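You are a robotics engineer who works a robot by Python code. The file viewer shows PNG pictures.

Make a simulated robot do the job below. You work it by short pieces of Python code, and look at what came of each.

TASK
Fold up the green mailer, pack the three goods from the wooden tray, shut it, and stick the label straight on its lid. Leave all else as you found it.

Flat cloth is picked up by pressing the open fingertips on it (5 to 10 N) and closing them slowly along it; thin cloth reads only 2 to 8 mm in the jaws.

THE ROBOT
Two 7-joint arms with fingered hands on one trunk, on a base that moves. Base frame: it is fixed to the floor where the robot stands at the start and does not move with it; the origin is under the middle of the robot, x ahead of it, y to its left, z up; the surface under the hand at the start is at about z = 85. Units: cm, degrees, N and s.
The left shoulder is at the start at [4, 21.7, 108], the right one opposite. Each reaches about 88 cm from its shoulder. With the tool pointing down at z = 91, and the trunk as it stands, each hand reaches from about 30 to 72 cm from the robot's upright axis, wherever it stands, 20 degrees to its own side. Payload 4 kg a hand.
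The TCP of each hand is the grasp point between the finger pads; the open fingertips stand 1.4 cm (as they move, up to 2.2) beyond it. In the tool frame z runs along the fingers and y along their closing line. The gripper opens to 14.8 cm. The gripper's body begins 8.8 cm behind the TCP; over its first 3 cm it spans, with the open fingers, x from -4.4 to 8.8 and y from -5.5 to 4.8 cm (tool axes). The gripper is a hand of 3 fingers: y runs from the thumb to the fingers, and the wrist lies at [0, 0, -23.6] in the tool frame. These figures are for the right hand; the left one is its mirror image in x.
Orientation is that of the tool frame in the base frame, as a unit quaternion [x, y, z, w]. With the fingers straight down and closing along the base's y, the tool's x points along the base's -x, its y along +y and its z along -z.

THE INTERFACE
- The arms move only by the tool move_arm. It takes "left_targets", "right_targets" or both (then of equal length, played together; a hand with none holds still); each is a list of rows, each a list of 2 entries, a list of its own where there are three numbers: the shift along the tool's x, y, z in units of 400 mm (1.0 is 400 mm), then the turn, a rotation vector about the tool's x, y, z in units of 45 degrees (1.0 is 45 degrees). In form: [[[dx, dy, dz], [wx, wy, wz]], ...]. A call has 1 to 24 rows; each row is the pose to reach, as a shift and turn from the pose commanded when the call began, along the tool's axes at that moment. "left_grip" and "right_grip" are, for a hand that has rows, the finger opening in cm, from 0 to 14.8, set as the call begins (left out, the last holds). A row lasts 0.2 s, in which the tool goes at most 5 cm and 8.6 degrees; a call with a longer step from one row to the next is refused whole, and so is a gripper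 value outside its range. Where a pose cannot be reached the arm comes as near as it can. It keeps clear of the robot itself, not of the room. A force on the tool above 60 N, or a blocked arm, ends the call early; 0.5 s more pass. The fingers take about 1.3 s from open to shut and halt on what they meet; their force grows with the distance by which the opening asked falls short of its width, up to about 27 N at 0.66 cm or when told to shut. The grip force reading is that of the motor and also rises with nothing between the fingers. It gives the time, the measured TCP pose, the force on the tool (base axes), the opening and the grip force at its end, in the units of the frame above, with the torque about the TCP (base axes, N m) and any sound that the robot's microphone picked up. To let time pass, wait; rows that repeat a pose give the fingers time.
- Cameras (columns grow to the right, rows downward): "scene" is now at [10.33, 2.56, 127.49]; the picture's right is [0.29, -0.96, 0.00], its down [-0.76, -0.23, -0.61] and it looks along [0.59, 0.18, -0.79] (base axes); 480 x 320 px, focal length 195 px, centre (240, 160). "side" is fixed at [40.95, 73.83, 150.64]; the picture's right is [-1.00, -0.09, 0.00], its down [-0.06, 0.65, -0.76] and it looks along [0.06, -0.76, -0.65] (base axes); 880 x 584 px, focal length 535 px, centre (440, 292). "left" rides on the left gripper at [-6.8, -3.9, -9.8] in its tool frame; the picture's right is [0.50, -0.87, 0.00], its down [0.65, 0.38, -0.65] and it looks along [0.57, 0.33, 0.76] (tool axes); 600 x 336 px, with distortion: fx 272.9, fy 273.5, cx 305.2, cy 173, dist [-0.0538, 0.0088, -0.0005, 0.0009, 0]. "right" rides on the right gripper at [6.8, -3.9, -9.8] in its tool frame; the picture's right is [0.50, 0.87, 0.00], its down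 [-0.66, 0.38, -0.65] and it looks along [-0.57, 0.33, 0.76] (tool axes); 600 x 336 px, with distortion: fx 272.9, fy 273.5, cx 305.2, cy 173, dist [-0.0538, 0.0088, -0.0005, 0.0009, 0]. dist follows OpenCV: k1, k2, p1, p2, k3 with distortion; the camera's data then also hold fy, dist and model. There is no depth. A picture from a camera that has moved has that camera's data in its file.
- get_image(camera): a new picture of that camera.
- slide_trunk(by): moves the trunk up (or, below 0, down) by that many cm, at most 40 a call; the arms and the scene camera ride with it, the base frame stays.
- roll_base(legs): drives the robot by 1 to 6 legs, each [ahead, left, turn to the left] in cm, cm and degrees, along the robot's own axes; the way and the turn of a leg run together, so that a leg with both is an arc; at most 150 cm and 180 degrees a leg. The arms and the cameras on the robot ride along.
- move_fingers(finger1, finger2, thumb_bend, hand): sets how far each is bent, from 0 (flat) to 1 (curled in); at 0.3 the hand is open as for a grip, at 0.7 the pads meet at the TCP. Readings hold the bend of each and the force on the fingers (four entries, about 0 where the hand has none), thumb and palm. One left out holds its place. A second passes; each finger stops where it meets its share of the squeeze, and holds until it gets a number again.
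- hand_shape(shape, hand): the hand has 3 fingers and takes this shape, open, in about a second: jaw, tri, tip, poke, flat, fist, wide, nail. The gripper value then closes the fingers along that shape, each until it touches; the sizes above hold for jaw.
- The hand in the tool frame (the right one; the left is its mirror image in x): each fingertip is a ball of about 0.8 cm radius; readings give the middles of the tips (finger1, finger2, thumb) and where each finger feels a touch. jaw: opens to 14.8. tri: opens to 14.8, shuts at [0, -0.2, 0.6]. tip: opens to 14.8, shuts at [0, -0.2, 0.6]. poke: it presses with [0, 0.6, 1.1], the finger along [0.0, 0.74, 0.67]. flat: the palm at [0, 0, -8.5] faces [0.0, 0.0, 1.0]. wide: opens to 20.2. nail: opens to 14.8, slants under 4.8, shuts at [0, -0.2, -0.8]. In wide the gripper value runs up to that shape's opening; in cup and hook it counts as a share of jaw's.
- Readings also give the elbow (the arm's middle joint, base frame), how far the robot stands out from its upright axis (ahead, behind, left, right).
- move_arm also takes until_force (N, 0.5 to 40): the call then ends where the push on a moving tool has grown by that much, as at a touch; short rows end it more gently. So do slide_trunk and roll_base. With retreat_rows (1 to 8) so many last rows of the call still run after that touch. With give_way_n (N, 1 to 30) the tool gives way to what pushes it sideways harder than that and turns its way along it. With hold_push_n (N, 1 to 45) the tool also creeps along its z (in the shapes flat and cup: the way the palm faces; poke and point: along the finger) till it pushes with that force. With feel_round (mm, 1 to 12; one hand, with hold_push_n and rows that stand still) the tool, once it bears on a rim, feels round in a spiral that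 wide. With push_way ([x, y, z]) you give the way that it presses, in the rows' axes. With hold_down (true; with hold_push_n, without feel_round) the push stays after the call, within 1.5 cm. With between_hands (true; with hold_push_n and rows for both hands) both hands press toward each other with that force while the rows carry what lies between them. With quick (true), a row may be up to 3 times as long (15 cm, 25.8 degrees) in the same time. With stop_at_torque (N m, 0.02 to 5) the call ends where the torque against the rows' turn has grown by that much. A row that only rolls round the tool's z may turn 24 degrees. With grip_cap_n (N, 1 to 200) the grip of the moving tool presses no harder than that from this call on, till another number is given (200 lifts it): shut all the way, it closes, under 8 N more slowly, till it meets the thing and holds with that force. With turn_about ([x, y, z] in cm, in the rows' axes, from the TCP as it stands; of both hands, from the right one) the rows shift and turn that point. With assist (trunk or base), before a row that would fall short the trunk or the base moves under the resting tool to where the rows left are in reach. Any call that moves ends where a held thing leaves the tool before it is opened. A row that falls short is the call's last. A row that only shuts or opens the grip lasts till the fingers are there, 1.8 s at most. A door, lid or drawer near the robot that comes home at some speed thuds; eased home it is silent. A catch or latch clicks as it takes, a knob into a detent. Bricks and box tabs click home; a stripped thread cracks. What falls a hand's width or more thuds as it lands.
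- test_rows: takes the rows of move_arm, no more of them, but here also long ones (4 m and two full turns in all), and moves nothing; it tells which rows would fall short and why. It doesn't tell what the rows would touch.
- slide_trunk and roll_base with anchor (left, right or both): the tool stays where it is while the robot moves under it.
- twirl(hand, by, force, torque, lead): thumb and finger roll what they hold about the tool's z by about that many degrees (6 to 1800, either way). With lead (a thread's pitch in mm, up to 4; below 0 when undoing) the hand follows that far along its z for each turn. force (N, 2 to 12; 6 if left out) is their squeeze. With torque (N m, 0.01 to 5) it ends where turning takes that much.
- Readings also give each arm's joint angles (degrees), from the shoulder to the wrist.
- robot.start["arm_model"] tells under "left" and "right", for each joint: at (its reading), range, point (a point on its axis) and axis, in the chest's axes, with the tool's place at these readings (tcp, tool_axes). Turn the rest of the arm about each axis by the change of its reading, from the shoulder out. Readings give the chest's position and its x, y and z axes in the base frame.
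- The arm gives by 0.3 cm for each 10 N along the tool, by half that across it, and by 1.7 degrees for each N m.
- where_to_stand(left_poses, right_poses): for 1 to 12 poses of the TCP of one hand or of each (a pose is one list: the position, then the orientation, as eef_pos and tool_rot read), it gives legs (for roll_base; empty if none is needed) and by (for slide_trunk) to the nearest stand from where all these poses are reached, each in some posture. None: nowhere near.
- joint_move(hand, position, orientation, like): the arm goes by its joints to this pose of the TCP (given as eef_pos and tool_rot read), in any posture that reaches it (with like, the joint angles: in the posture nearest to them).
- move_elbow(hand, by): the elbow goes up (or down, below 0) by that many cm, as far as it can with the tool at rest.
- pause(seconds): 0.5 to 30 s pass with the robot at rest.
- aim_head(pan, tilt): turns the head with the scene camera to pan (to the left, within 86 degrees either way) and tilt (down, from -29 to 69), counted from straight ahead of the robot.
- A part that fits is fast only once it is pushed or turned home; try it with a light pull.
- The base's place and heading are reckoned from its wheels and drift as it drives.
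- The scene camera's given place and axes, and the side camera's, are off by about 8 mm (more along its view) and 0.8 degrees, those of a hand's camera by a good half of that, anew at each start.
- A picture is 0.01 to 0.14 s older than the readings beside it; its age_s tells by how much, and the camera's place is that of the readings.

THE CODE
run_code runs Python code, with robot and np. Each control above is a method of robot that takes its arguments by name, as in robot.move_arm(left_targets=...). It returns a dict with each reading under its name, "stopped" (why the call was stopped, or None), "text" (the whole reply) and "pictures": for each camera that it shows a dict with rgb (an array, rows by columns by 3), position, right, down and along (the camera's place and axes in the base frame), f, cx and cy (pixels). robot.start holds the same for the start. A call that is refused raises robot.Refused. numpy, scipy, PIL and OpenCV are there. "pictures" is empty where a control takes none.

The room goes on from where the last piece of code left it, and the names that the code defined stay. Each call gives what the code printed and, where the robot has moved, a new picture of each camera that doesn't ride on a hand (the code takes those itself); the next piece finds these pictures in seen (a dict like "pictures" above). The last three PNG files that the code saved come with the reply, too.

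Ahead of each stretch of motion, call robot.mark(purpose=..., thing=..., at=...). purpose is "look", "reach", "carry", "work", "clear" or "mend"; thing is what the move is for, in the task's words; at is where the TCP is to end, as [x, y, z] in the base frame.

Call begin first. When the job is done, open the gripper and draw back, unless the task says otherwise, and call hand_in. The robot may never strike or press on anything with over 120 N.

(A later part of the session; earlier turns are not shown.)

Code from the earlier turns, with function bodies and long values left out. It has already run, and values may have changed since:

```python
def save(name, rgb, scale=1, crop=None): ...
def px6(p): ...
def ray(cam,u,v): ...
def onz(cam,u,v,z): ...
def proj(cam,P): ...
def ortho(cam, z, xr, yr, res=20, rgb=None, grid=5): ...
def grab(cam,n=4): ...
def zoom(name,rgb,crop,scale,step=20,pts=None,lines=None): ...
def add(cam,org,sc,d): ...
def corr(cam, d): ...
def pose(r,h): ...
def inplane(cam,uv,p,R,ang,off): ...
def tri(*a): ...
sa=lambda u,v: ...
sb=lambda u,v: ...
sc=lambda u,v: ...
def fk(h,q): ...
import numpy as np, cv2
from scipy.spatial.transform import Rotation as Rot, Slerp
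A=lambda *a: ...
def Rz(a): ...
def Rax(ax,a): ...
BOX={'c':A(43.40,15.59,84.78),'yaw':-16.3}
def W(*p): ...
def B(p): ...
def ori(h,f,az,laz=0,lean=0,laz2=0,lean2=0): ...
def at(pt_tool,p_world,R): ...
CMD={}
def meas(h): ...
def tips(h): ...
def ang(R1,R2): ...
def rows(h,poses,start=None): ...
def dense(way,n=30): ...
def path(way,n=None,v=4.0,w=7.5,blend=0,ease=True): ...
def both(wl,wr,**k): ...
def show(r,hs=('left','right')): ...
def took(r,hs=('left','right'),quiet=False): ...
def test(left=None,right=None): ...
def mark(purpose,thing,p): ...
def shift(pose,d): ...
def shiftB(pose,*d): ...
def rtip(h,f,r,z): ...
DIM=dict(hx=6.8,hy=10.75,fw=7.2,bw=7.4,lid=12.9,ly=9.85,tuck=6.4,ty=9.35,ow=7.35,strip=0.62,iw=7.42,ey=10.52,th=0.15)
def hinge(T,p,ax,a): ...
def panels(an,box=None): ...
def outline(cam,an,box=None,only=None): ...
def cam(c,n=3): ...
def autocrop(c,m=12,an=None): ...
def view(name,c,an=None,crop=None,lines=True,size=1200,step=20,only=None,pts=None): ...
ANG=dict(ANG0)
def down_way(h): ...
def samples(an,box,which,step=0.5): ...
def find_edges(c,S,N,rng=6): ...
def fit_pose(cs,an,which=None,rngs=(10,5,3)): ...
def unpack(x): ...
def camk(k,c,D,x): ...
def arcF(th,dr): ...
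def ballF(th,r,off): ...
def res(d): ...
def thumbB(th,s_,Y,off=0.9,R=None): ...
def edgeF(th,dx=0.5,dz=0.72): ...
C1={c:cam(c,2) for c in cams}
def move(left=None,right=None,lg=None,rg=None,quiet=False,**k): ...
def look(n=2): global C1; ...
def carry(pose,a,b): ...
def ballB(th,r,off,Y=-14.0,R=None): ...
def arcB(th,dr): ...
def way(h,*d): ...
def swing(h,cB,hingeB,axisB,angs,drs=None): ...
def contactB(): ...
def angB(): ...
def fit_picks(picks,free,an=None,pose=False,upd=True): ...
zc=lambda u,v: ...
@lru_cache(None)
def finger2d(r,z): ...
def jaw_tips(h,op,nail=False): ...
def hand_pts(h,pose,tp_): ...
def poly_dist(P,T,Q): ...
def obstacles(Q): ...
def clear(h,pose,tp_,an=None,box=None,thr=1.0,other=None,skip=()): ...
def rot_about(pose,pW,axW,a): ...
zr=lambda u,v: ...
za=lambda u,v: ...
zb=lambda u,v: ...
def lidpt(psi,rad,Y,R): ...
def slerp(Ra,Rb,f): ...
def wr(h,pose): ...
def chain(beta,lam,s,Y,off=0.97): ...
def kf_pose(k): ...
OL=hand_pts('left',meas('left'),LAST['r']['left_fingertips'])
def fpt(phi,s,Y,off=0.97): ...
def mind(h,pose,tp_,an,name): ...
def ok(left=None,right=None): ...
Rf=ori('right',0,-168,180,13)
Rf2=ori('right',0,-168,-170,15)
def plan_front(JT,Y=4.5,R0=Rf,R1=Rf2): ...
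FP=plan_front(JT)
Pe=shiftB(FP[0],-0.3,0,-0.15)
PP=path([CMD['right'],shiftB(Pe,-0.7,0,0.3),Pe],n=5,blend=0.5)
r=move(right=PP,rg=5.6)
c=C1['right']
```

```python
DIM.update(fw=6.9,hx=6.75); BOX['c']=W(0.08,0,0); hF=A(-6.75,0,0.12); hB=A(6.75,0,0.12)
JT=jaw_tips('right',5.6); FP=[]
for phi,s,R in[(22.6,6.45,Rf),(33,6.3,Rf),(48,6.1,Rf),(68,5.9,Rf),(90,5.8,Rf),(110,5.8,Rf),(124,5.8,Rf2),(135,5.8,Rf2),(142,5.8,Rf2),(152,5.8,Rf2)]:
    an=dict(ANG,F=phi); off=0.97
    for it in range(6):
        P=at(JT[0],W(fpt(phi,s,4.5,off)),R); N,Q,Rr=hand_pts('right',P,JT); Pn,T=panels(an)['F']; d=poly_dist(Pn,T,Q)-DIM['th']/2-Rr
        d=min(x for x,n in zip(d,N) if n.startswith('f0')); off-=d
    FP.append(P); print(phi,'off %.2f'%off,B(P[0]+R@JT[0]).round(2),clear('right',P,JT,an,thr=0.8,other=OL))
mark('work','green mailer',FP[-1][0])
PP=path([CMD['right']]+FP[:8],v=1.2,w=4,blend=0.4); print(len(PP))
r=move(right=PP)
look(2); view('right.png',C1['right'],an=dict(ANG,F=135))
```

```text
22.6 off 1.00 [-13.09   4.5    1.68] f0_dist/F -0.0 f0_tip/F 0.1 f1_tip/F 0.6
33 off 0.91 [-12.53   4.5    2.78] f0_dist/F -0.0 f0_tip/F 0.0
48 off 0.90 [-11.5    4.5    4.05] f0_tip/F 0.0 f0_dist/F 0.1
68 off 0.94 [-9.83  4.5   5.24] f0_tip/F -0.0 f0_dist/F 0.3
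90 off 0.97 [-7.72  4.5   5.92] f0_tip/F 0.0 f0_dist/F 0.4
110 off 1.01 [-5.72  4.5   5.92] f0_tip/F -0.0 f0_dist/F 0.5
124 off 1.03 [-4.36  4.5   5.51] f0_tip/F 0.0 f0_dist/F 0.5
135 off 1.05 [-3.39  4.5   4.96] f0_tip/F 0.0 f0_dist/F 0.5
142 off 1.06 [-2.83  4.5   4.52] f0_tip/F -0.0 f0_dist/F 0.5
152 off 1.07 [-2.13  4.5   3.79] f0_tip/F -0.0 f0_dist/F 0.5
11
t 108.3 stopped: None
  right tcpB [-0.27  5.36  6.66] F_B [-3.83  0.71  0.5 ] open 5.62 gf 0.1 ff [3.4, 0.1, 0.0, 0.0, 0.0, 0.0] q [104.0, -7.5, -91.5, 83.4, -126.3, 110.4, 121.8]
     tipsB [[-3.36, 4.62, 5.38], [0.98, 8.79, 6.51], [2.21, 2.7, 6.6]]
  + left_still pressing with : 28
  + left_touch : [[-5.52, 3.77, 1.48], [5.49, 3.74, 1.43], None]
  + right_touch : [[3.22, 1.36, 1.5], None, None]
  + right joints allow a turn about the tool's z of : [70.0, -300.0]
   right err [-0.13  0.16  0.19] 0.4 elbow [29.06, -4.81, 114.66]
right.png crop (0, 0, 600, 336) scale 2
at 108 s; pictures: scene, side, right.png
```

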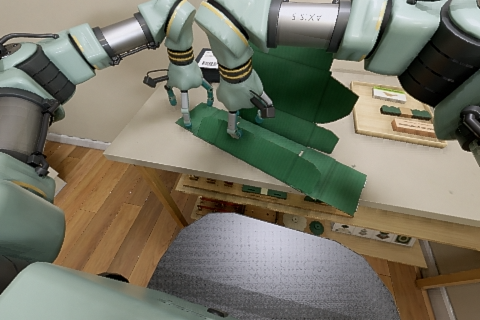

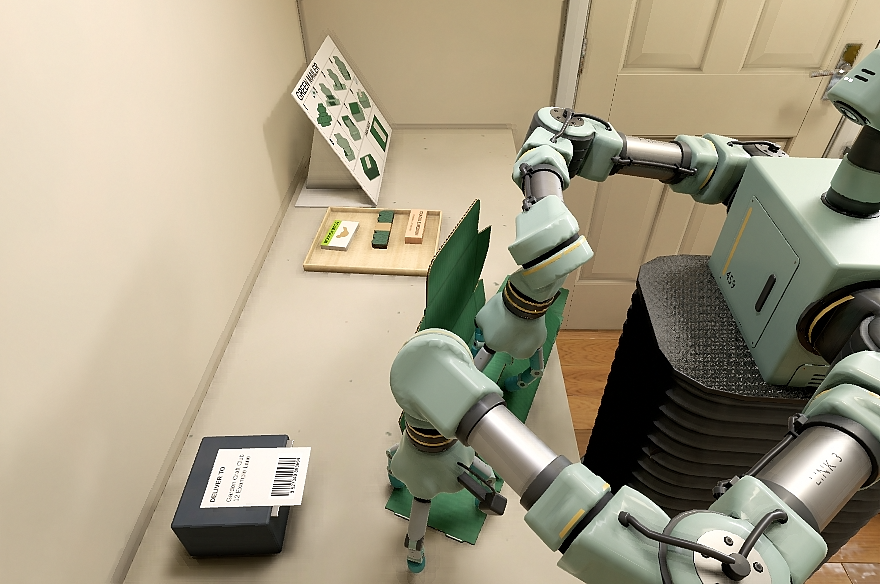

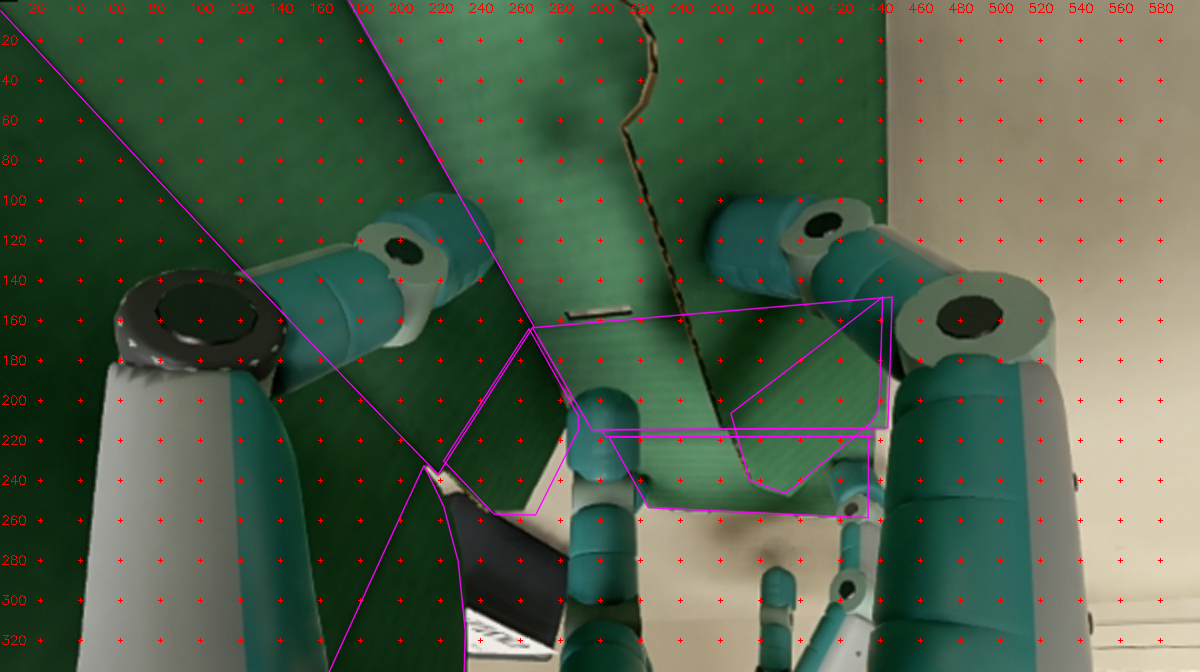

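```python
p0=CMD['right']
PP=path([p0,shiftB(p0,0.55,0,-0.65),shiftB(p0,0.95,0,-1.5),shiftB(p0,1.25,0,-2.4)],n=8,ease=False)
r=move(right=PP,until_force=9); show(r,('left',))
look(2); view('right.png',C1['right'],an=dict(ANG,F=148))
```

```text
t 110.0 stopped: stopped in row 5 (right hand): the force on the tool changed by as much as was asked; the commanded pose now lies on the row's line, as far along as the tool got
  right tcpB [0.18 5.3  6.45] F_B [-2.06  1.1   3.8 ] open 5.54 gf 0.1 ff [4.3, 0.0, 0.0, 0.1, 0.0, 0.1] q [103.5, -7.3, -91.7, 82.4, -125.9, 109.9, 121.0]
     tipsB [[-2.92, 4.59, 4.96], [1.44, 8.73, 6.28], [2.65, 2.64, 6.36]]
  + left_still pressing with : 28
  + left_touch : [[-5.63, 3.66, 1.34], [5.53, 3.73, 1.36], None]
  + right_touch : [[3.14, 1.34, 1.49], None, None]
  + right joints allow a turn about the tool's z of : [70.0, -300.0]
  + stopped in row 5 (right hand) : the force on the tool changed by as much as was asked; the commanded pose now lies on the row's line, as far along as the tool got
   right err [-0.93  0.1   2.38] 1.1 elbow [29.31, -5.16, 114.4]
t 110.0 stopped: stopped in row 5 (right hand): the force on the tool changed by as much as was asked; the commanded pose now lies on the row's line, as far along as the tool got
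  left tcpB [-0.28 25.    1.89] F_B [ 4.01  0.93 28.8 ] open 10.98 gf 0.0 ff [18.4, 10.1, 0.1, 0.0, 0.0, 0.0] q [90.6, 47.0, -82.5, 89.8, -137.5, 124.9, 77.6]
     tipsB [[-5.36, 21.17, 1.03], [5.51, 22.74, 1.05], [-1.08, 31.28, 1.87]]
  + left_still pressing with : 28
  + left_touch : [[-5.63, 3.66, 1.34], [5.53, 3.73, 1.36], None]
  + right_touch : [[3.14, 1.34, 1.49], None, None]
  + right joints allow a turn about the tool's z of : [70.0, -300.0]
  + stopped in row 5 (right hand) : the force on the tool changed by as much as was asked; the commanded pose now lies on the row's line, as far along as the tool got
right.png crop (0, 0, 600, 336) scale 2
at 110 s; pictures: scene, side, right.png
```

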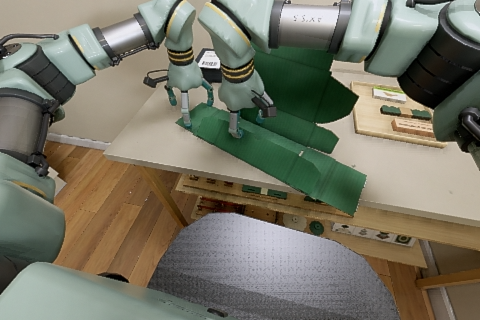

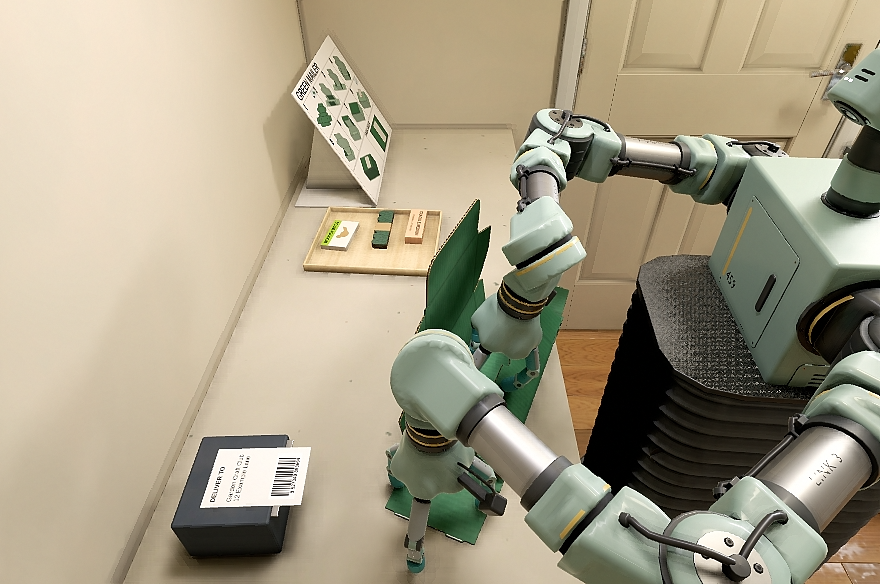

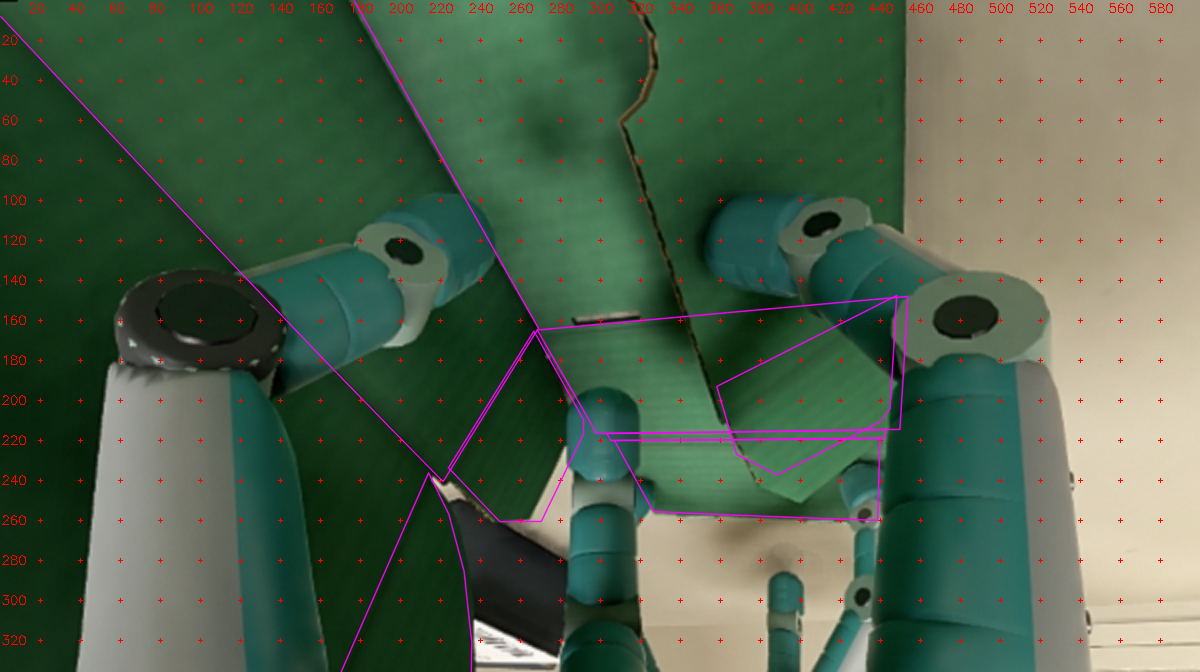

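```python
for i in range(2):
    r=took(robot.pause(seconds=2.5),quiet=True); print(r['t'],r['right_finger forces'],np.array(r['right_mean force'])@Rz(BOX['yaw']),B(tips('right'))[0])
```

```text
112.5 [4.0, 0.1, 0.0, 0.1, 0.0, 0.0] [-1.59 -0.26  4.02] [-3.09  4.64  4.95]
115.0 [3.9, 0.0, 0.0, 0.0, 0.0, 0.1] [-2.02 -0.21  3.3 ] [-3.03  4.64  4.9 ]
at 115 s; pictures: scene, side
```

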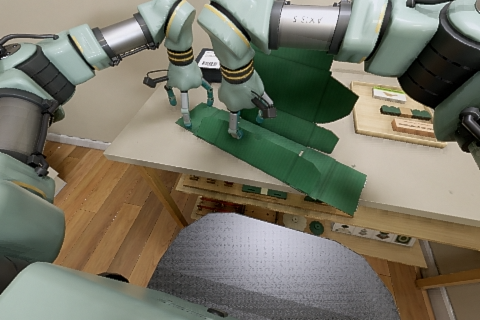

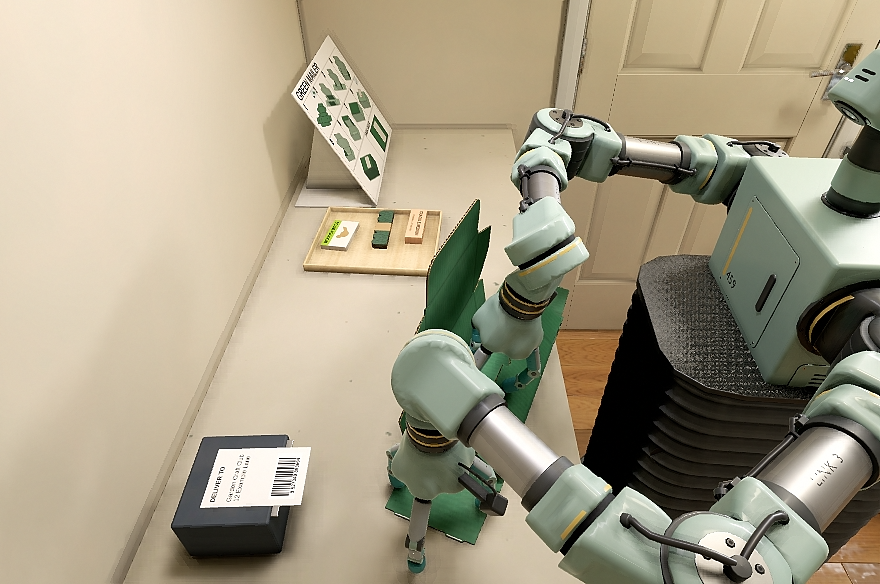

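```python
CMD['right']=meas('right')
r=move(right=[CMD['right']]*10,hold_push_n=15,push_way=way('right',0.42,0,-0.91))
look(2); view('right.png',C1['right'],an=dict(ANG,F=144))
```

```text
t 117.3 stopped: None
  right tcpB [0.64 5.32 5.88] F_B [-4.65  0.64 10.9 ] open 5.61 gf 0.0 ff [12.1, 0.0, 0.1, 0.0, 0.0, 0.0] q [102.8, -7.0, -92.0, 82.3, -126.4, 109.1, 120.9]
     tipsB [[-2.58, 4.62, 4.36], [1.87, 8.76, 5.73], [3.13, 2.67, 5.79]]
  + left_mean force : [4.58, -0.47, 28.23]
  + left_still pressing with : 28
  + left_touch : [[-5.52, 3.68, 1.36], [5.46, 3.67, 1.37], None]
  + right_mean force : [-4.18, 1.04, 9.5]
  + right_touch : [[3.3, 1.3, 1.45], None, None]
  + right joints allow a turn about the tool's z of : [70.0, -300.0]
   right err [ 0.46 -0.01 -0.56] 0.4 elbow [29.38, -5.14, 114.08]
right.png crop (0, 0, 600, 336) scale 2
at 118 s; pictures: scene, side, right.png
```

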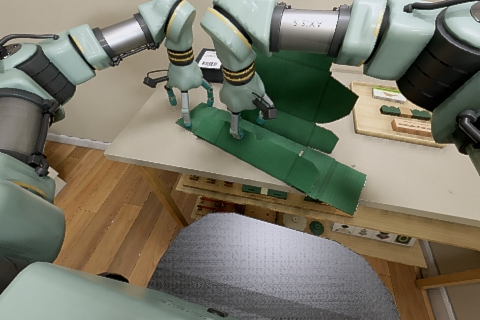

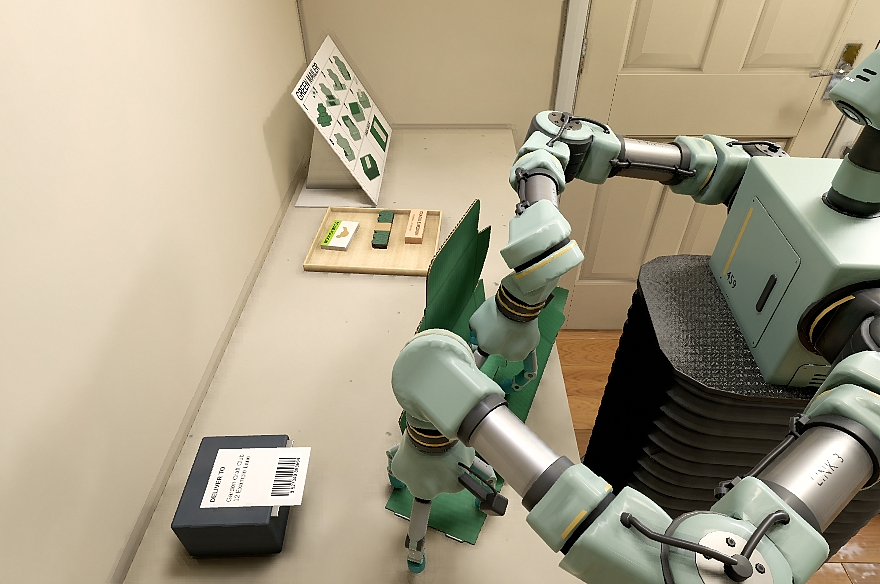

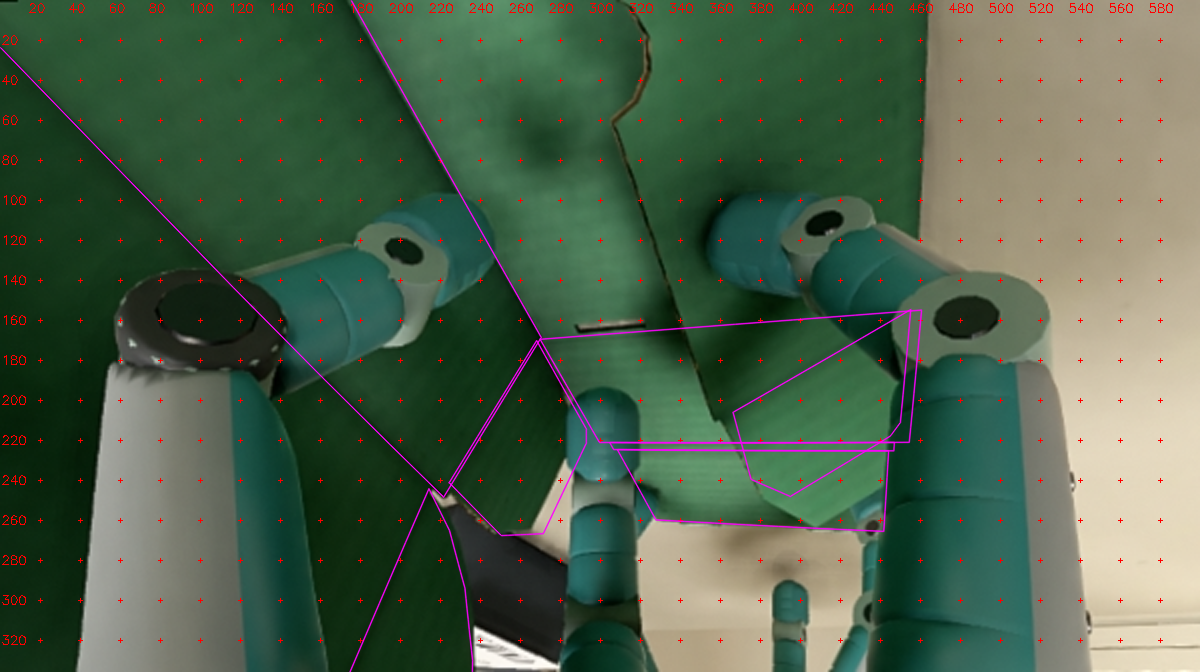

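```python
r=move(right=[CMD['right']]*8,hold_push_n=21,push_way=way('right',0.38,0,-0.92))
look(2); view('right.png',C1['right'],an=dict(ANG,F=149,eFL=-25))
```

```text
t 120.2 stopped: None
  right tcpB [0.76 5.28 5.56] F_B [-5.44 -0.15 18.4 ] open 5.56 gf 0.0 ff [18.4, 0.0, 0.0, 0.1, 0.0, 0.0] q [102.2, -7.0, -92.2, 81.7, -126.3, 108.7, 120.4]
     tipsB [[-2.47, 4.65, 4.08], [1.99, 8.72, 5.41], [3.25, 2.63, 5.45]]
  + left_mean force : [5.39, -0.34, 27.64]
  + left_still pressing with : 28
  + left_touch : [[-5.42, 3.69, 1.37], [5.51, 3.75, 1.42], None]
  + right_mean force : [-4.97, 1.43, 16.39]
  + right_touch : [[3.22, 1.33, 1.47], None, None]
  + right joints allow a turn about the tool's z of : [70.0, -300.0]
   right err [ 0.12 -0.04 -0.32] 0.4 elbow [29.15, -5.07, 113.86]
right.png crop (0, 0, 600, 336) scale 2
at 121 s; pictures: scene, side, right.png
```

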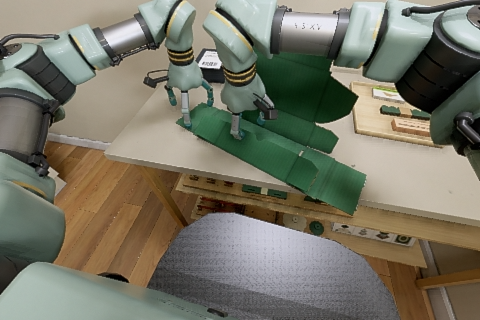

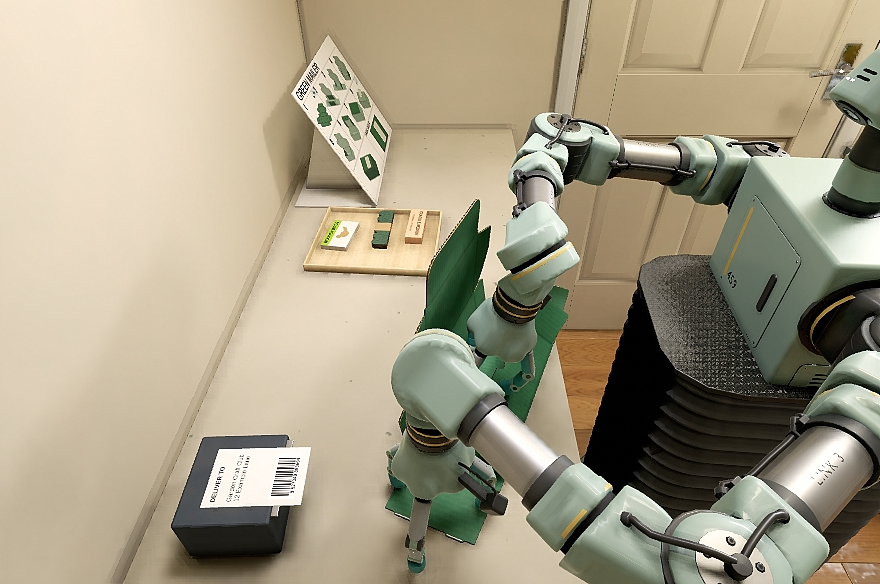

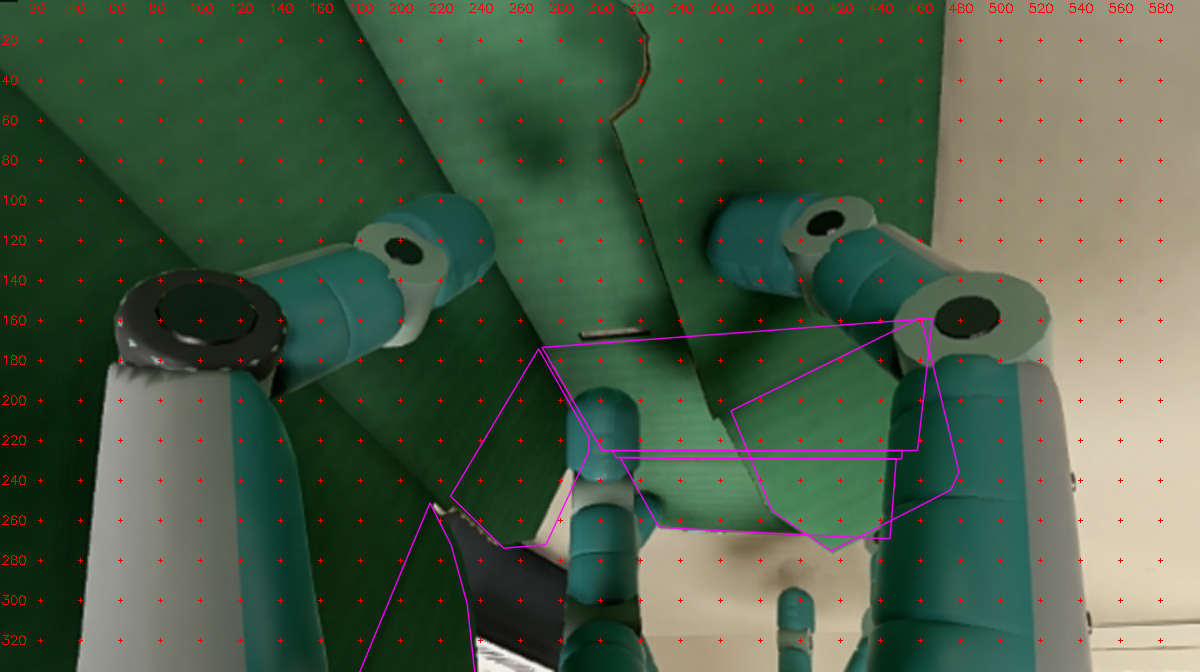

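```python
def wide_tips(h,op):
    r=op/2+0.8; z=0.6 if r<=8.2 else 0.6-1.8*((r-8.2)/2.7)**1.3
    return [rtip(h,f,r,z) for f in range(3)]
def pen(h,pose,tp_,an,name,pre=None):
    N,Q,Rr=hand_pts(h,pose,tp_); P,T=panels(an)[name]; d=poly_dist(P,T,Q)-DIM['th']/2-Rr; i=int(d.argmin()); return d[i],N[i],B(Q[i])
def push(h,pose,tp_,an,name,key=None,step=1.0,mx=175):
    key=key or name; n=None
    while an[key]<mx:
        d,n,q=pen(h,pose,tp_,an,name)
        if d>-0.02: break
        an[key]+=step
    return n,d,q
def ear_sim(h,s,keys,an0,nsub=6,other=None):
    an=dict(an0); S='L' if s>0 else 'R'
    for (P0,o0),(P1,o1) in zip(keys[:-1],keys[1:]):
        for t in np.linspace(0,1,nsub+1)[1:]:
            P=(P0[0]+(P1[0]-P0[0])*t,P0[1]@Rot.from_rotvec(Rot.from_matrix(P0[1].T@P1[1]).as_rotvec()*t).as_matrix()); op=o0+(o1-o0)*t; T=wide_tips(h,op)
            a=push(h,P,T,an,'eF'+S); b=push(h,P,T,an,'eB'+S)
            print('op %.1f'%op,'tip',B(P[0]+P[1]@T[2]).round(1),'eF %.0f %s %.1f z%.1f'%(an['eF'+S],a[0],a[1],a[2][2]),'eB %.0f %s %.1f'%(an['eB'+S],b[0],b[1]),'|',clear(h,P,T,an,thr=0.7,skip=('eF'+S,'eB'+S),other=other))
        print()
an0=dict(ANG,F=83,Bk=80,eFR=-6,eBR=-6,eFL=-6,eBL=-6)
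Re=ori('right',1,90,-90,40)
def ear_pose(h,R,op,Y,Z,X=0.1):
    T=wide_tips(h,op); return at((T[0]+T[2])/2,W(X,Y,Z),R)
keys=[(ear_pose('right',Re,20.2,-21,3.2),20.2),(ear_pose('right',Re,20.2,-15.9,2.4),20.2),(ear_pose('right',Re,5.6,-13.0,2.4),5.6),(ear_pose('right',Re,5.6,-7.2,2.4),5.6)]
print([B(k[0][0]).round(1) for k in keys],[wr('right',k[0]) for k in keys])
ear_sim('right',-1,keys,an0,nsub=7,other=OL)
```

```text
[array([  0.1, -16.1,   5.8]), array([  0.1, -11. ,   5. ]), array([  0.1, -12. ,   4. ]), array([ 0.1, -6.2,  4. ])] [np.float64(32.68598693213621), np.float64(34.615396693693356), np.float64(34.12021564381578), np.float64(36.96784078889395)]
op 20.2 tip [  9.5 -20.3   3.1] eF -6 f0_tip 2.8 z3.1 eB -6 f2_tip 2.8 | 
op 20.2 tip [  9.5 -19.5   3. ] eF -6 f0_tip 2.1 z3.0 eB -6 f2_tip 2.1 | 
op 20.2 tip [  9.5 -18.8   2.9] eF -6 f0_tip 1.5 z2.9 eB -6 f2_dist 1.5 | 
op 20.2 tip [  9.5 -18.1   2.7] eF -6 f0_dist 1.0 z3.6 eB -6 f2_dist 1.0 | 
op 20.2 tip [  9.5 -17.4   2.6] eF -6 f0_dist 0.4 z3.9 eB -6 f2_dist 0.4 | 
op 20.2 tip [  9.5 -16.6   2.5] eF 0 f0_mid 0.0 z5.7 eB 1 f2_mid 0.0 | 
op 20.2 tip [  9.5 -15.9   2.4] eF 9 f0_mid 0.0 z6.3 eB 10 f2_mid 0.0 | 

op 18.1 tip [  8.6 -15.1   1.9] eF 16 f0_mid 0.0 z5.9 eB 17 f2_mid 0.1 | 
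op 16.0 tip [  7.7 -14.4   1.6] eF 22 f0_mid -0.0 z6.3 eB 23 f2_mid -0.0 | f0_tip/oR 0.6 f2_tip/oR 0.7
op 13.9 tip [  6.8 -14.    1.6] eF 22 f0_mid 0.0 z5.4 eB 23 f2_mid 0.1 | f0_tip/oR 0.4 f2_tip/oR 0.4
op 11.9 tip [  5.9 -13.7   1.8] eF 37 f0_tip 0.0 z1.8 eB 35 f2_tip -0.0 | f0_tip/oR 0.6 f2_tip/oR 0.6
op 9.8 tip [  5.  -13.5   2. ] eF 51 f0_tip 0.0 z2.0 eB 50 f2_tip 0.0 | 
op 7.7 tip [  4.1 -13.2   2.2] eF 62 f0_tip 0.0 z2.2 eB 61 f2_tip -0.0 | 
op 5.6 tip [  3.2 -13.    2.4] eF 70 f0_tip -0.0 z2.4 eB 70 f2_tip 0.0 | 

op 5.6 tip [  3.2 -12.2   2.4] eF 81 f0_tip 0.0 z2.4 eB 80 f2_tip -0.0 | 
op 5.6 tip [  3.2 -11.3   2.4] eF 92 f0_tip -0.0 z2.4 eB 92 f2_tip -0.0 | 
op 5.6 tip [  3.2 -10.5   2.4] eF 105 f0_tip 0.0 z2.4 eB 105 f2_tip 0.0 | 
op 5.6 tip [ 3.2 -9.7  2.4] eF 116 f0_tip 0.0 z2.4 eB 117 f2_tip 0.0 | 
op 5.6 tip [ 3.2 -8.9  2.4] eF 126 f0_tip 0.0 z2.4 eB 127 f2_tip 0.0 | 
op 5.6 tip [ 3.2 -8.   2.4] eF 134 f0_tip -0.0 z2.4 eB 135 f2_tip -0.0 | 
op 5.6 tip [ 3.2 -7.2  2.4] eF 141 f0_tip 0.0 z2.4 eB 142 f2_tip 0.0 |
at 121 s; pictures: none, as the robot has not moved
```

```python
Re=ori('right',1,90,-90,50)
E0=ear_pose('right',Re,20.2,-19.5,3.0); E1=ear_pose('right',Re,20.2,-16.8,2.6)
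E2=ear_pose('right',Re,5.6,-13.2,2.5); E3=ear_pose('right',Re,5.6,-7.0,2.3)
keys=[(E0,20.2),(E1,20.2),(shiftB(E1,0,-0.2,-0.2),13),(E2,5.6),(E3,5.6)]
print([B(k[0][0]).round(1) for k in keys],[round(wr('right',k[0]),1) for k in keys])
ear_sim('right',-1,keys,an0,nsub=5,other=OL)
rel=[at(JT[0],W(fpt(phi,s,4.5,1.05)),R) for phi,s,R in[(135,5.9,Rf2),(115,6.0,Rf2),(95,6.2,Rf),(80,6.6,Rf)]]
a1=at(JT[0],W(-9.3,2,10.0),Rf); a2=(W(-3.5,-12,11.5),ori('right',1,82,-110,28)); a3=(W(0.1,-19.5,10),ori('right',1,90,-90,45))
CMD['right']=meas('right')
print(ok(right=rel+[a1,a2,a3,E0,E1,E2,E3]))
```

```text
[array([  0.1, -15.1,   6.4]), array([  0.1, -12.4,   6. ]), array([  0.1, -12.6,   5.8]), array([  0.1, -12.5,   4.3]), array([ 0.1, -6.3,  4.1])] [np.float64(32.0), np.float64(32.8), np.float64(32.8), np.float64(32.9), np.float64(35.5)]
op 20.2 tip [  9.5 -19.    2.9] eF -6 f0_tip 1.6 z2.9 eB -6 f2_tip 1.7 | 
op 20.2 tip [  9.5 -18.4   2.8] eF -6 f0_tip 1.2 z2.8 eB -6 f2_tip 1.3 | 
op 20.2 tip [  9.5 -17.9   2.8] eF -6 f0_dist 0.9 z3.2 eB -6 f2_dist 0.9 | 
op 20.2 tip [  9.5 -17.3   2.7] eF -6 f0_dist 0.5 z3.5 eB -6 f2_dist 0.5 | 
op 20.2 tip [  9.5 -16.8   2.6] eF -6 f0_dist 0.1 z3.8 eB -6 f2_dist 0.1 | 

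op 18.8 tip [  8.9 -16.2   2.5] eF 2 f0_mid 0.0 z4.7 eB 2 f2_mid -0.0 | 
op 17.3 tip [  8.3 -15.6   2.3] eF 9 f0_mid -0.0 z4.5 eB 10 f2_mid 0.1 | 
op 15.9 tip [  7.7 -15.    2.3] eF 15 f0_mid -0.0 z5.1 eB 16 f2_mid 0.0 | 
op 14.4 tip [  7.  -14.7   2.4] eF 18 f0_mid 0.1 z5.1 eB 18 f2_mid 0.0 | 
op 13.0 tip [  6.4 -14.5   2.6] eF 26 f0_tip 0.0 z2.6 eB 25 f2_tip 0.0 | 

op 11.5 tip [  5.8 -14.2   2.6] eF 36 f0_tip 0.0 z2.6 eB 35 f2_tip 0.0 | 
op 10.0 tip [  5.1 -14.    2.6] eF 45 f0_tip -0.0 z2.6 eB 45 f2_tip 0.0 | 
op 8.6 tip [  4.5 -13.7   2.5] eF 54 f0_tip 0.0 z2.5 eB 53 f2_tip -0.0 | 
op 7.1 tip [  3.9 -13.5   2.5] eF 62 f0_tip 0.0 z2.5 eB 61 f2_tip 0.0 | 
op 5.6 tip [  3.2 -13.2   2.5] eF 68 f0_tip 0.0 z2.5 eB 68 f2_tip 0.1 | 

op 5.6 tip [  3.2 -12.    2.5] eF 84 f0_tip 0.0 z2.5 eB 83 f2_tip -0.0 | 
op 5.6 tip [  3.2 -10.7   2.4] eF 102 f0_tip 0.0 z2.4 eB 102 f2_tip 0.0 | 
op 5.6 tip [ 3.2 -9.5  2.4] eF 119 f0_tip 0.0 z2.4 eB 119 f2_tip -0.0 | 
op 5.6 tip [ 3.2 -8.2  2.3] eF 132 f0_tip -0.0 z2.3 eB 133 f2_tip -0.0 | 
op 5.6 tip [ 3.2 -7.   2.3] eF 143 f0_tip 0.1 z2.3 eB 144 f2_tip 0.1 | 

OK
at 121 s; pictures: scene, side
```

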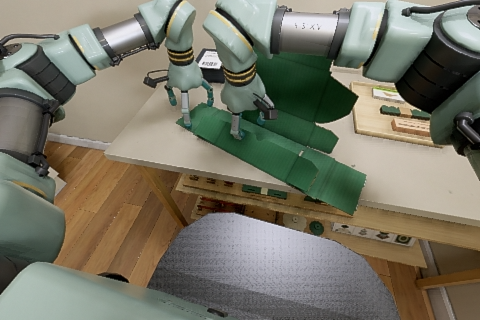

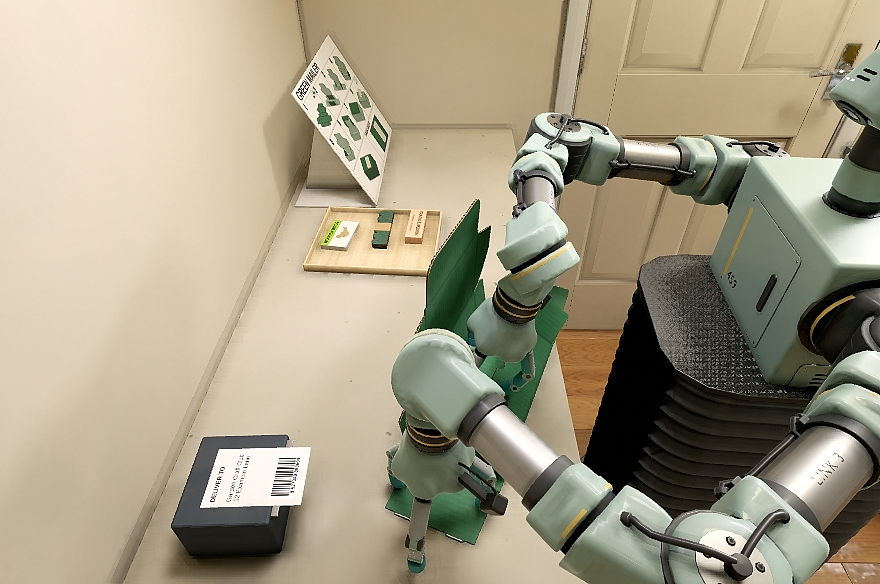

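```python
CMD['right']=shiftB(meas('right'),0.2,0,-0.5)
Ew=ear_pose('right',Re,20.2,-21.0,3.4)
a1=at(JT[0],W(-9.3,2.5,9.6),Rf); a2=(W(-4.5,-10,12.0),ori('right',1,82,-110,26)); a3=(W(-2.5,-18.0,11.0),ori('right',1,88,-92,43))
P1=path([CMD['right']]+rel+[a1],v=2.0,w=6,blend=0.8)
P2=path([a1,a2,a3,Ew],v=4.0,w=7.5,blend=2.0)
print(len(P1),len(P2))
for P in P2: print(B(P[0]).round(1),clear('right',P,jaw_tips('right',14.8),an0,thr=1.5,other=OL))
print('wide',clear('right',Ew,wide_tips('right',20.2),an0,thr=2.5))
print(ok(right=P1+P2))
```

```text
7 9
[-5.8  1.3 11.1] 
[-5.4 -2.1 11.4] 
[-5.  -5.6 11.7] 
[-4.6 -9.  11.9] 
[ -4.  -12.   11.8] 
[ -3.3 -14.7  11.4] 
[ -2.6 -17.2  10.9] 
[ -0.9 -17.1   8.4] 
[  0.1 -16.6   6.8] f2_tip/eBR 1.0 f0_tip/eFR 1.1 f2_dist/eBR 1.4 f0_dist/eFR 1.4
wide 
OK
at 121 s; pictures: scene, side
```

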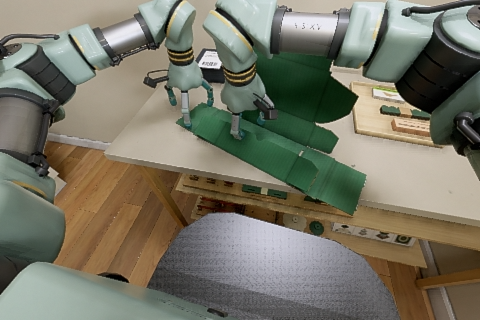

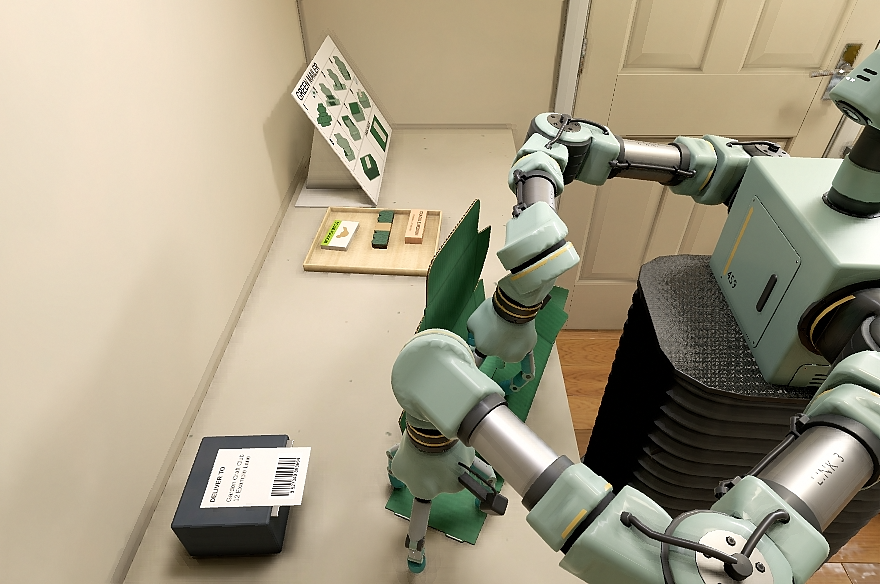

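```python
mark('clear','green mailer',a1[0]); move(right=P1,quiet=True)
P2=path([CMD['right'],a2,a3,Ew],v=4.0,w=7.5,blend=2.0)
mark('reach','green mailer',E1[0]); move(right=P2,rg=14.8)
r=took(robot.hand_shape(shape='wide',hand='right'),('right',)); print(r['right_fingertips'])
ANG.update(an0)
look(2); view('right.png',C1['right']); view('scene.png',C1['scene'],crop=(160,10,400,240)); view('side.png',C1['side'],crop=(380,180,640,500))
```

```text
t 126.0 stopped: None
  right tcpB [  0.11 -16.74   6.97] F_B [ 0.44  0.57 -0.3 ] open 14.59 gf 0.0 ff [0.1, 0.1, 0.0, 0.0, 0.0, 0.0] q [67.2, 54.2, -58.1, 134.9, -114.3, 69.0, 106.9]
     tipsB [[-6.97, -18.94, 3.44], [0.09, -11.03, 12.89], [7.21, -19.04, 3.46]]
  + left_still pressing with : 28
  + left_touch : [[-5.53, 3.68, 1.41], [5.49, 3.69, 1.35], None]
  + right joints allow a turn about the tool's z of : [110.0, -290.0]
   right err [ 0.01 -0.17  0.17] 0.1 elbow [16.76, -40.41, 98.63]
t 126.9 stopped: None
  right tcpB [  0.1  -16.72   6.99] F_B [ 0.32 -0.31 -0.4 ] open 20.19 gf 0.0 ff [0.1, 0.0, 0.0, 0.0, 0.0, 0.0] q [67.2, 54.2, -58.1, 135.0, -114.3, 69.1, 107.0]
     tipsB [[-9.42, -21.09, 3.53], [0.12, -10.51, 16.19], [9.64, -21.34, 3.73]]
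  + left_still pressing with : 28
  + left_touch : [[-5.47, 3.71, 1.46], [5.5, 3.59, 1.53], None]
[[9.48, 5.53, -1.12], [-9.58, 5.48, -1.16], [-0.01, -11.0, -1.46]]
right.png crop (0, 0, 600, 336) scale 2
scene.png crop (160, 10, 400, 240) scale 5
side.png crop (380, 180, 640, 500) scale 3
at 127 s; pictures: scene, side, right.png, scene.png, side.png
```

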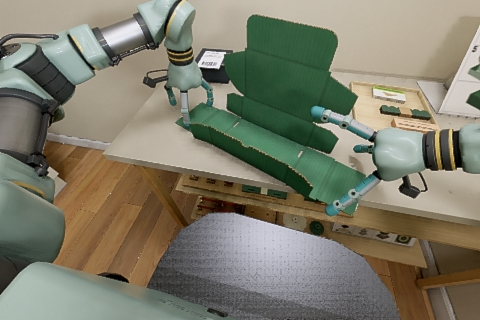

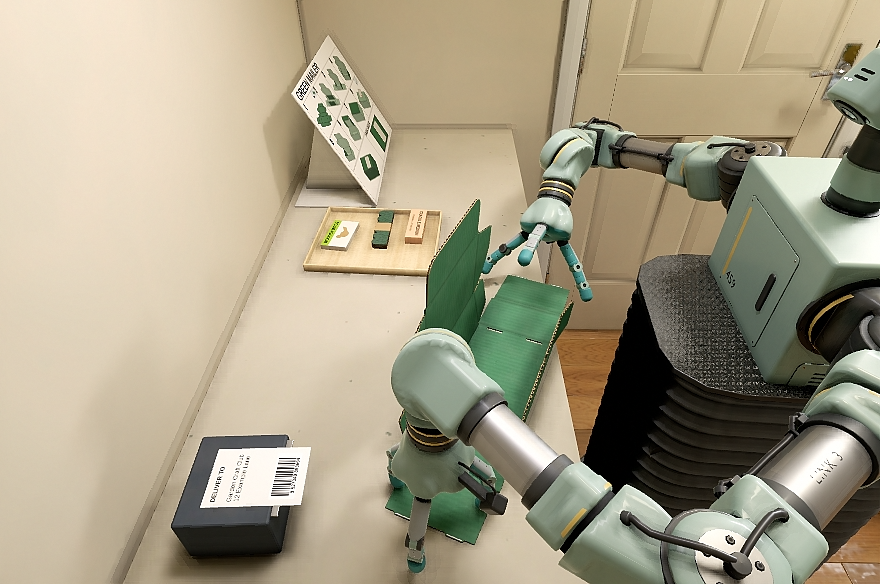

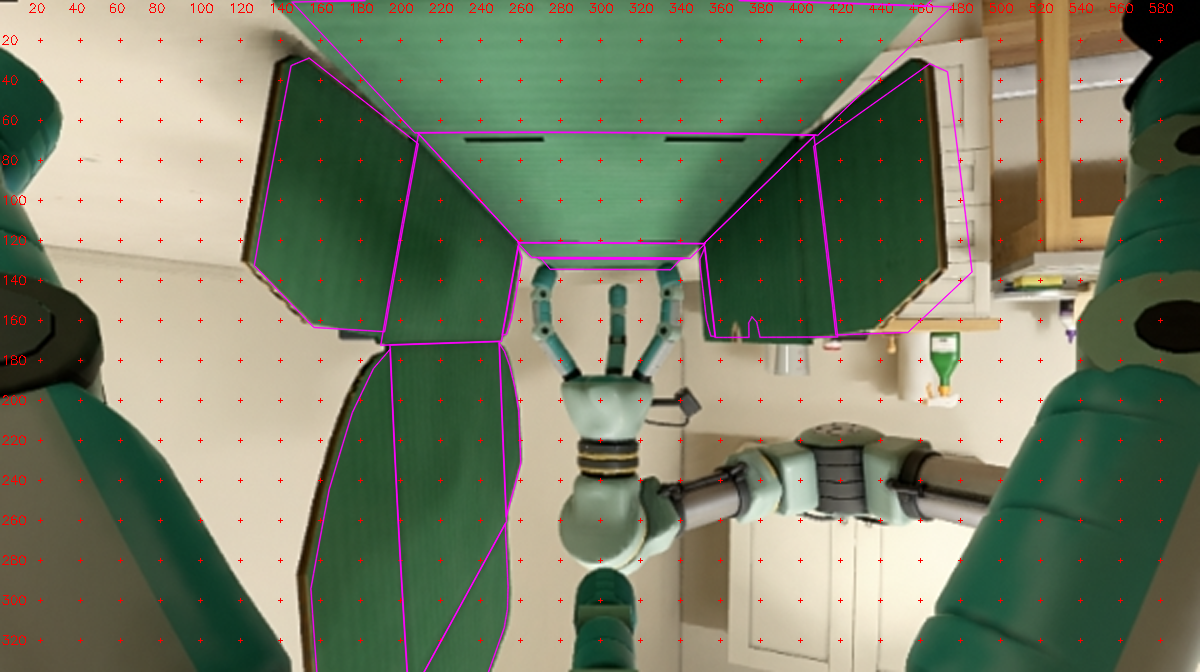

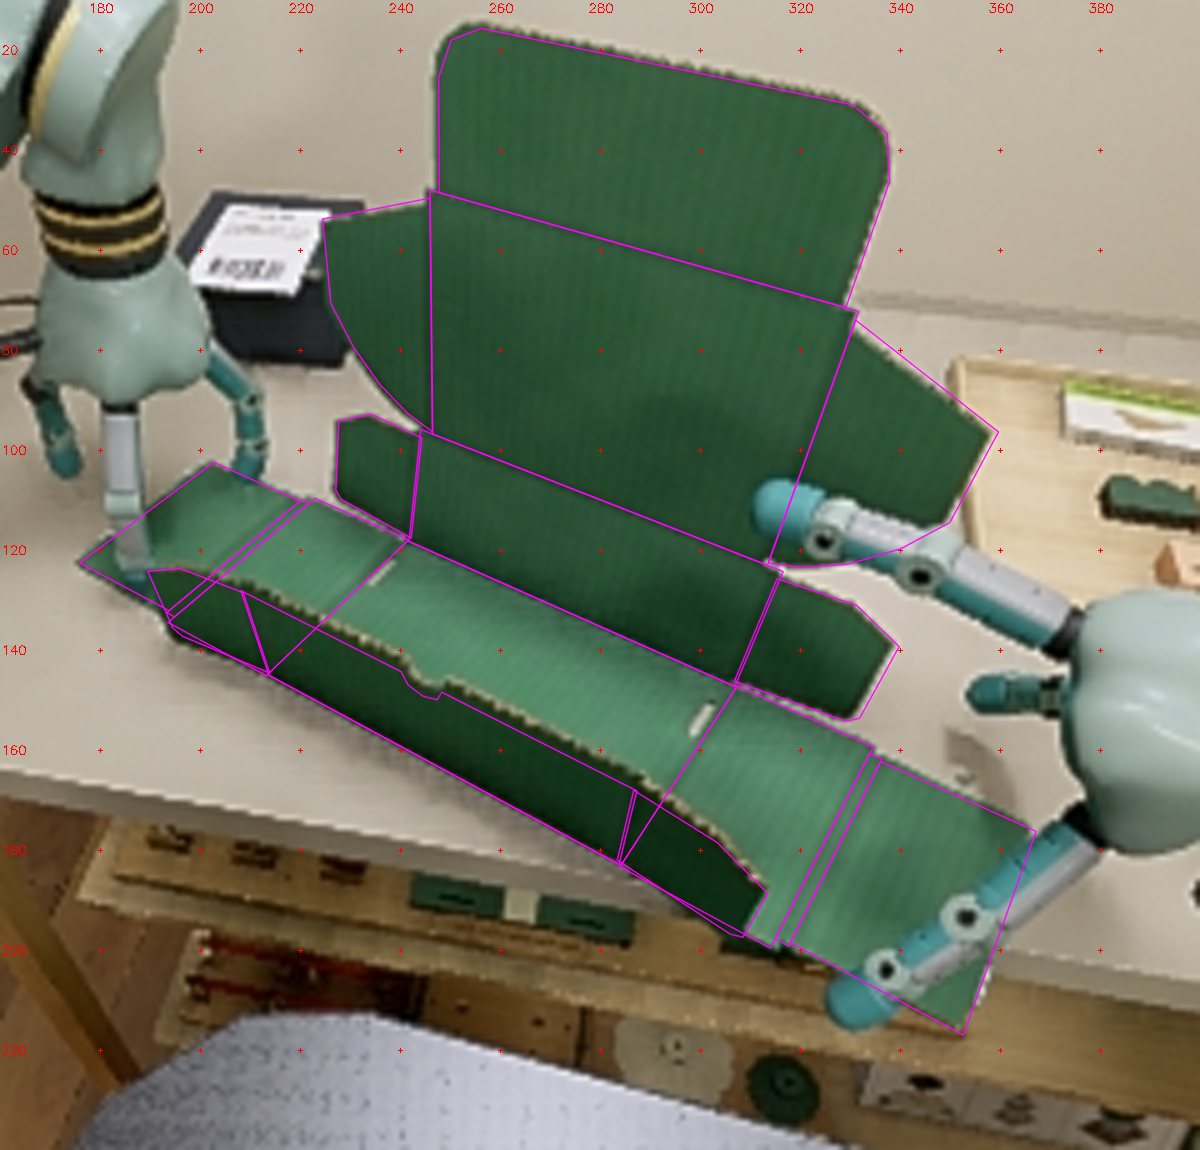

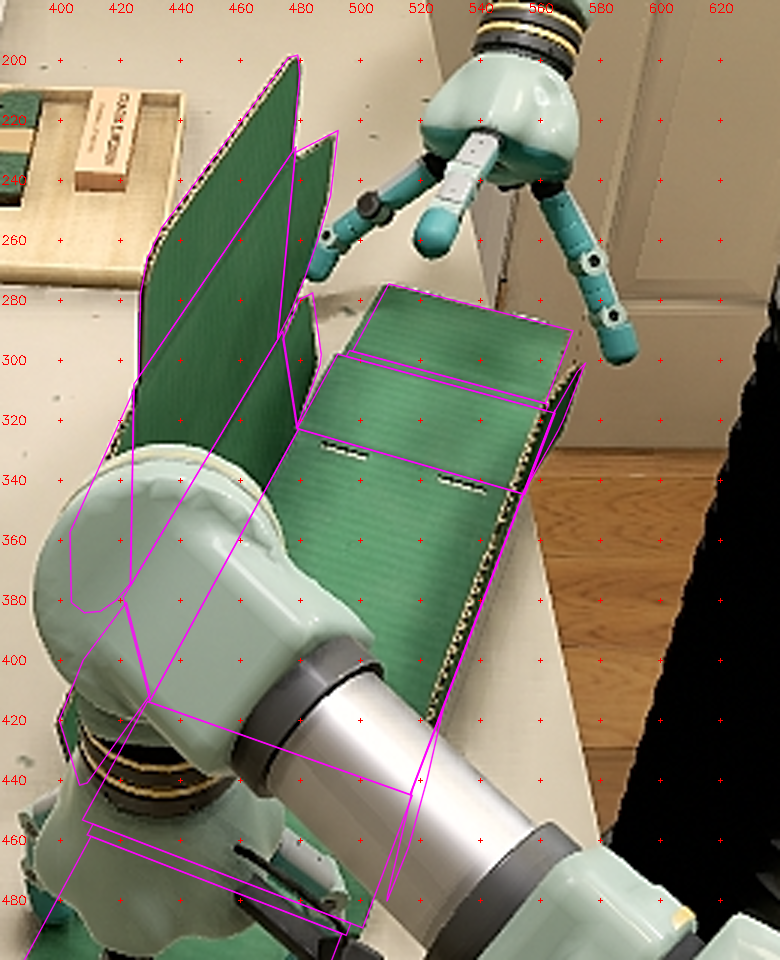

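```python
fit_picks([('right','eFR',3,(471,133)),('right','eFR',4,(440,164)),('right','eFR',2,(464,31)),('right','eBR',3,(123.5,131)),('right','eBR',4,(153,161)),('right','eBR',2,(140,31)),('right','eFR',5,(413,168)),('right','Bk',2,(191,171)),('right','F',1,(352,170)),('right','Bk',1,(250,171))],['F','Bk','eFR','eBR'])
c=C1['right']
for uv in[(233,69.5),(271,70),(333,69.5),(372,70)]: print(B(onz(c,*uv,85.25)).round(2))
```

```text
{'F': np.float64(86.5), 'Bk': np.float64(79.9), 'eFR': np.float64(-2.2), 'eBR': np.float64(-8.4)}  [-0.5  4.6  2.   3.4  0.1  5.5 -1.8  0.5  0.9  1.9  0.3  1.  -1.3 -0.2 -1.1  1.3  2.5 -1.2  0.3 -0.6]
[  5.23 -10.17   0.25]
[  2.59 -10.05   0.25]
[ -1.74 -10.21   0.25]
[ -4.46 -10.2    0.25]
at 127 s; pictures: none, as the robot has not moved
```

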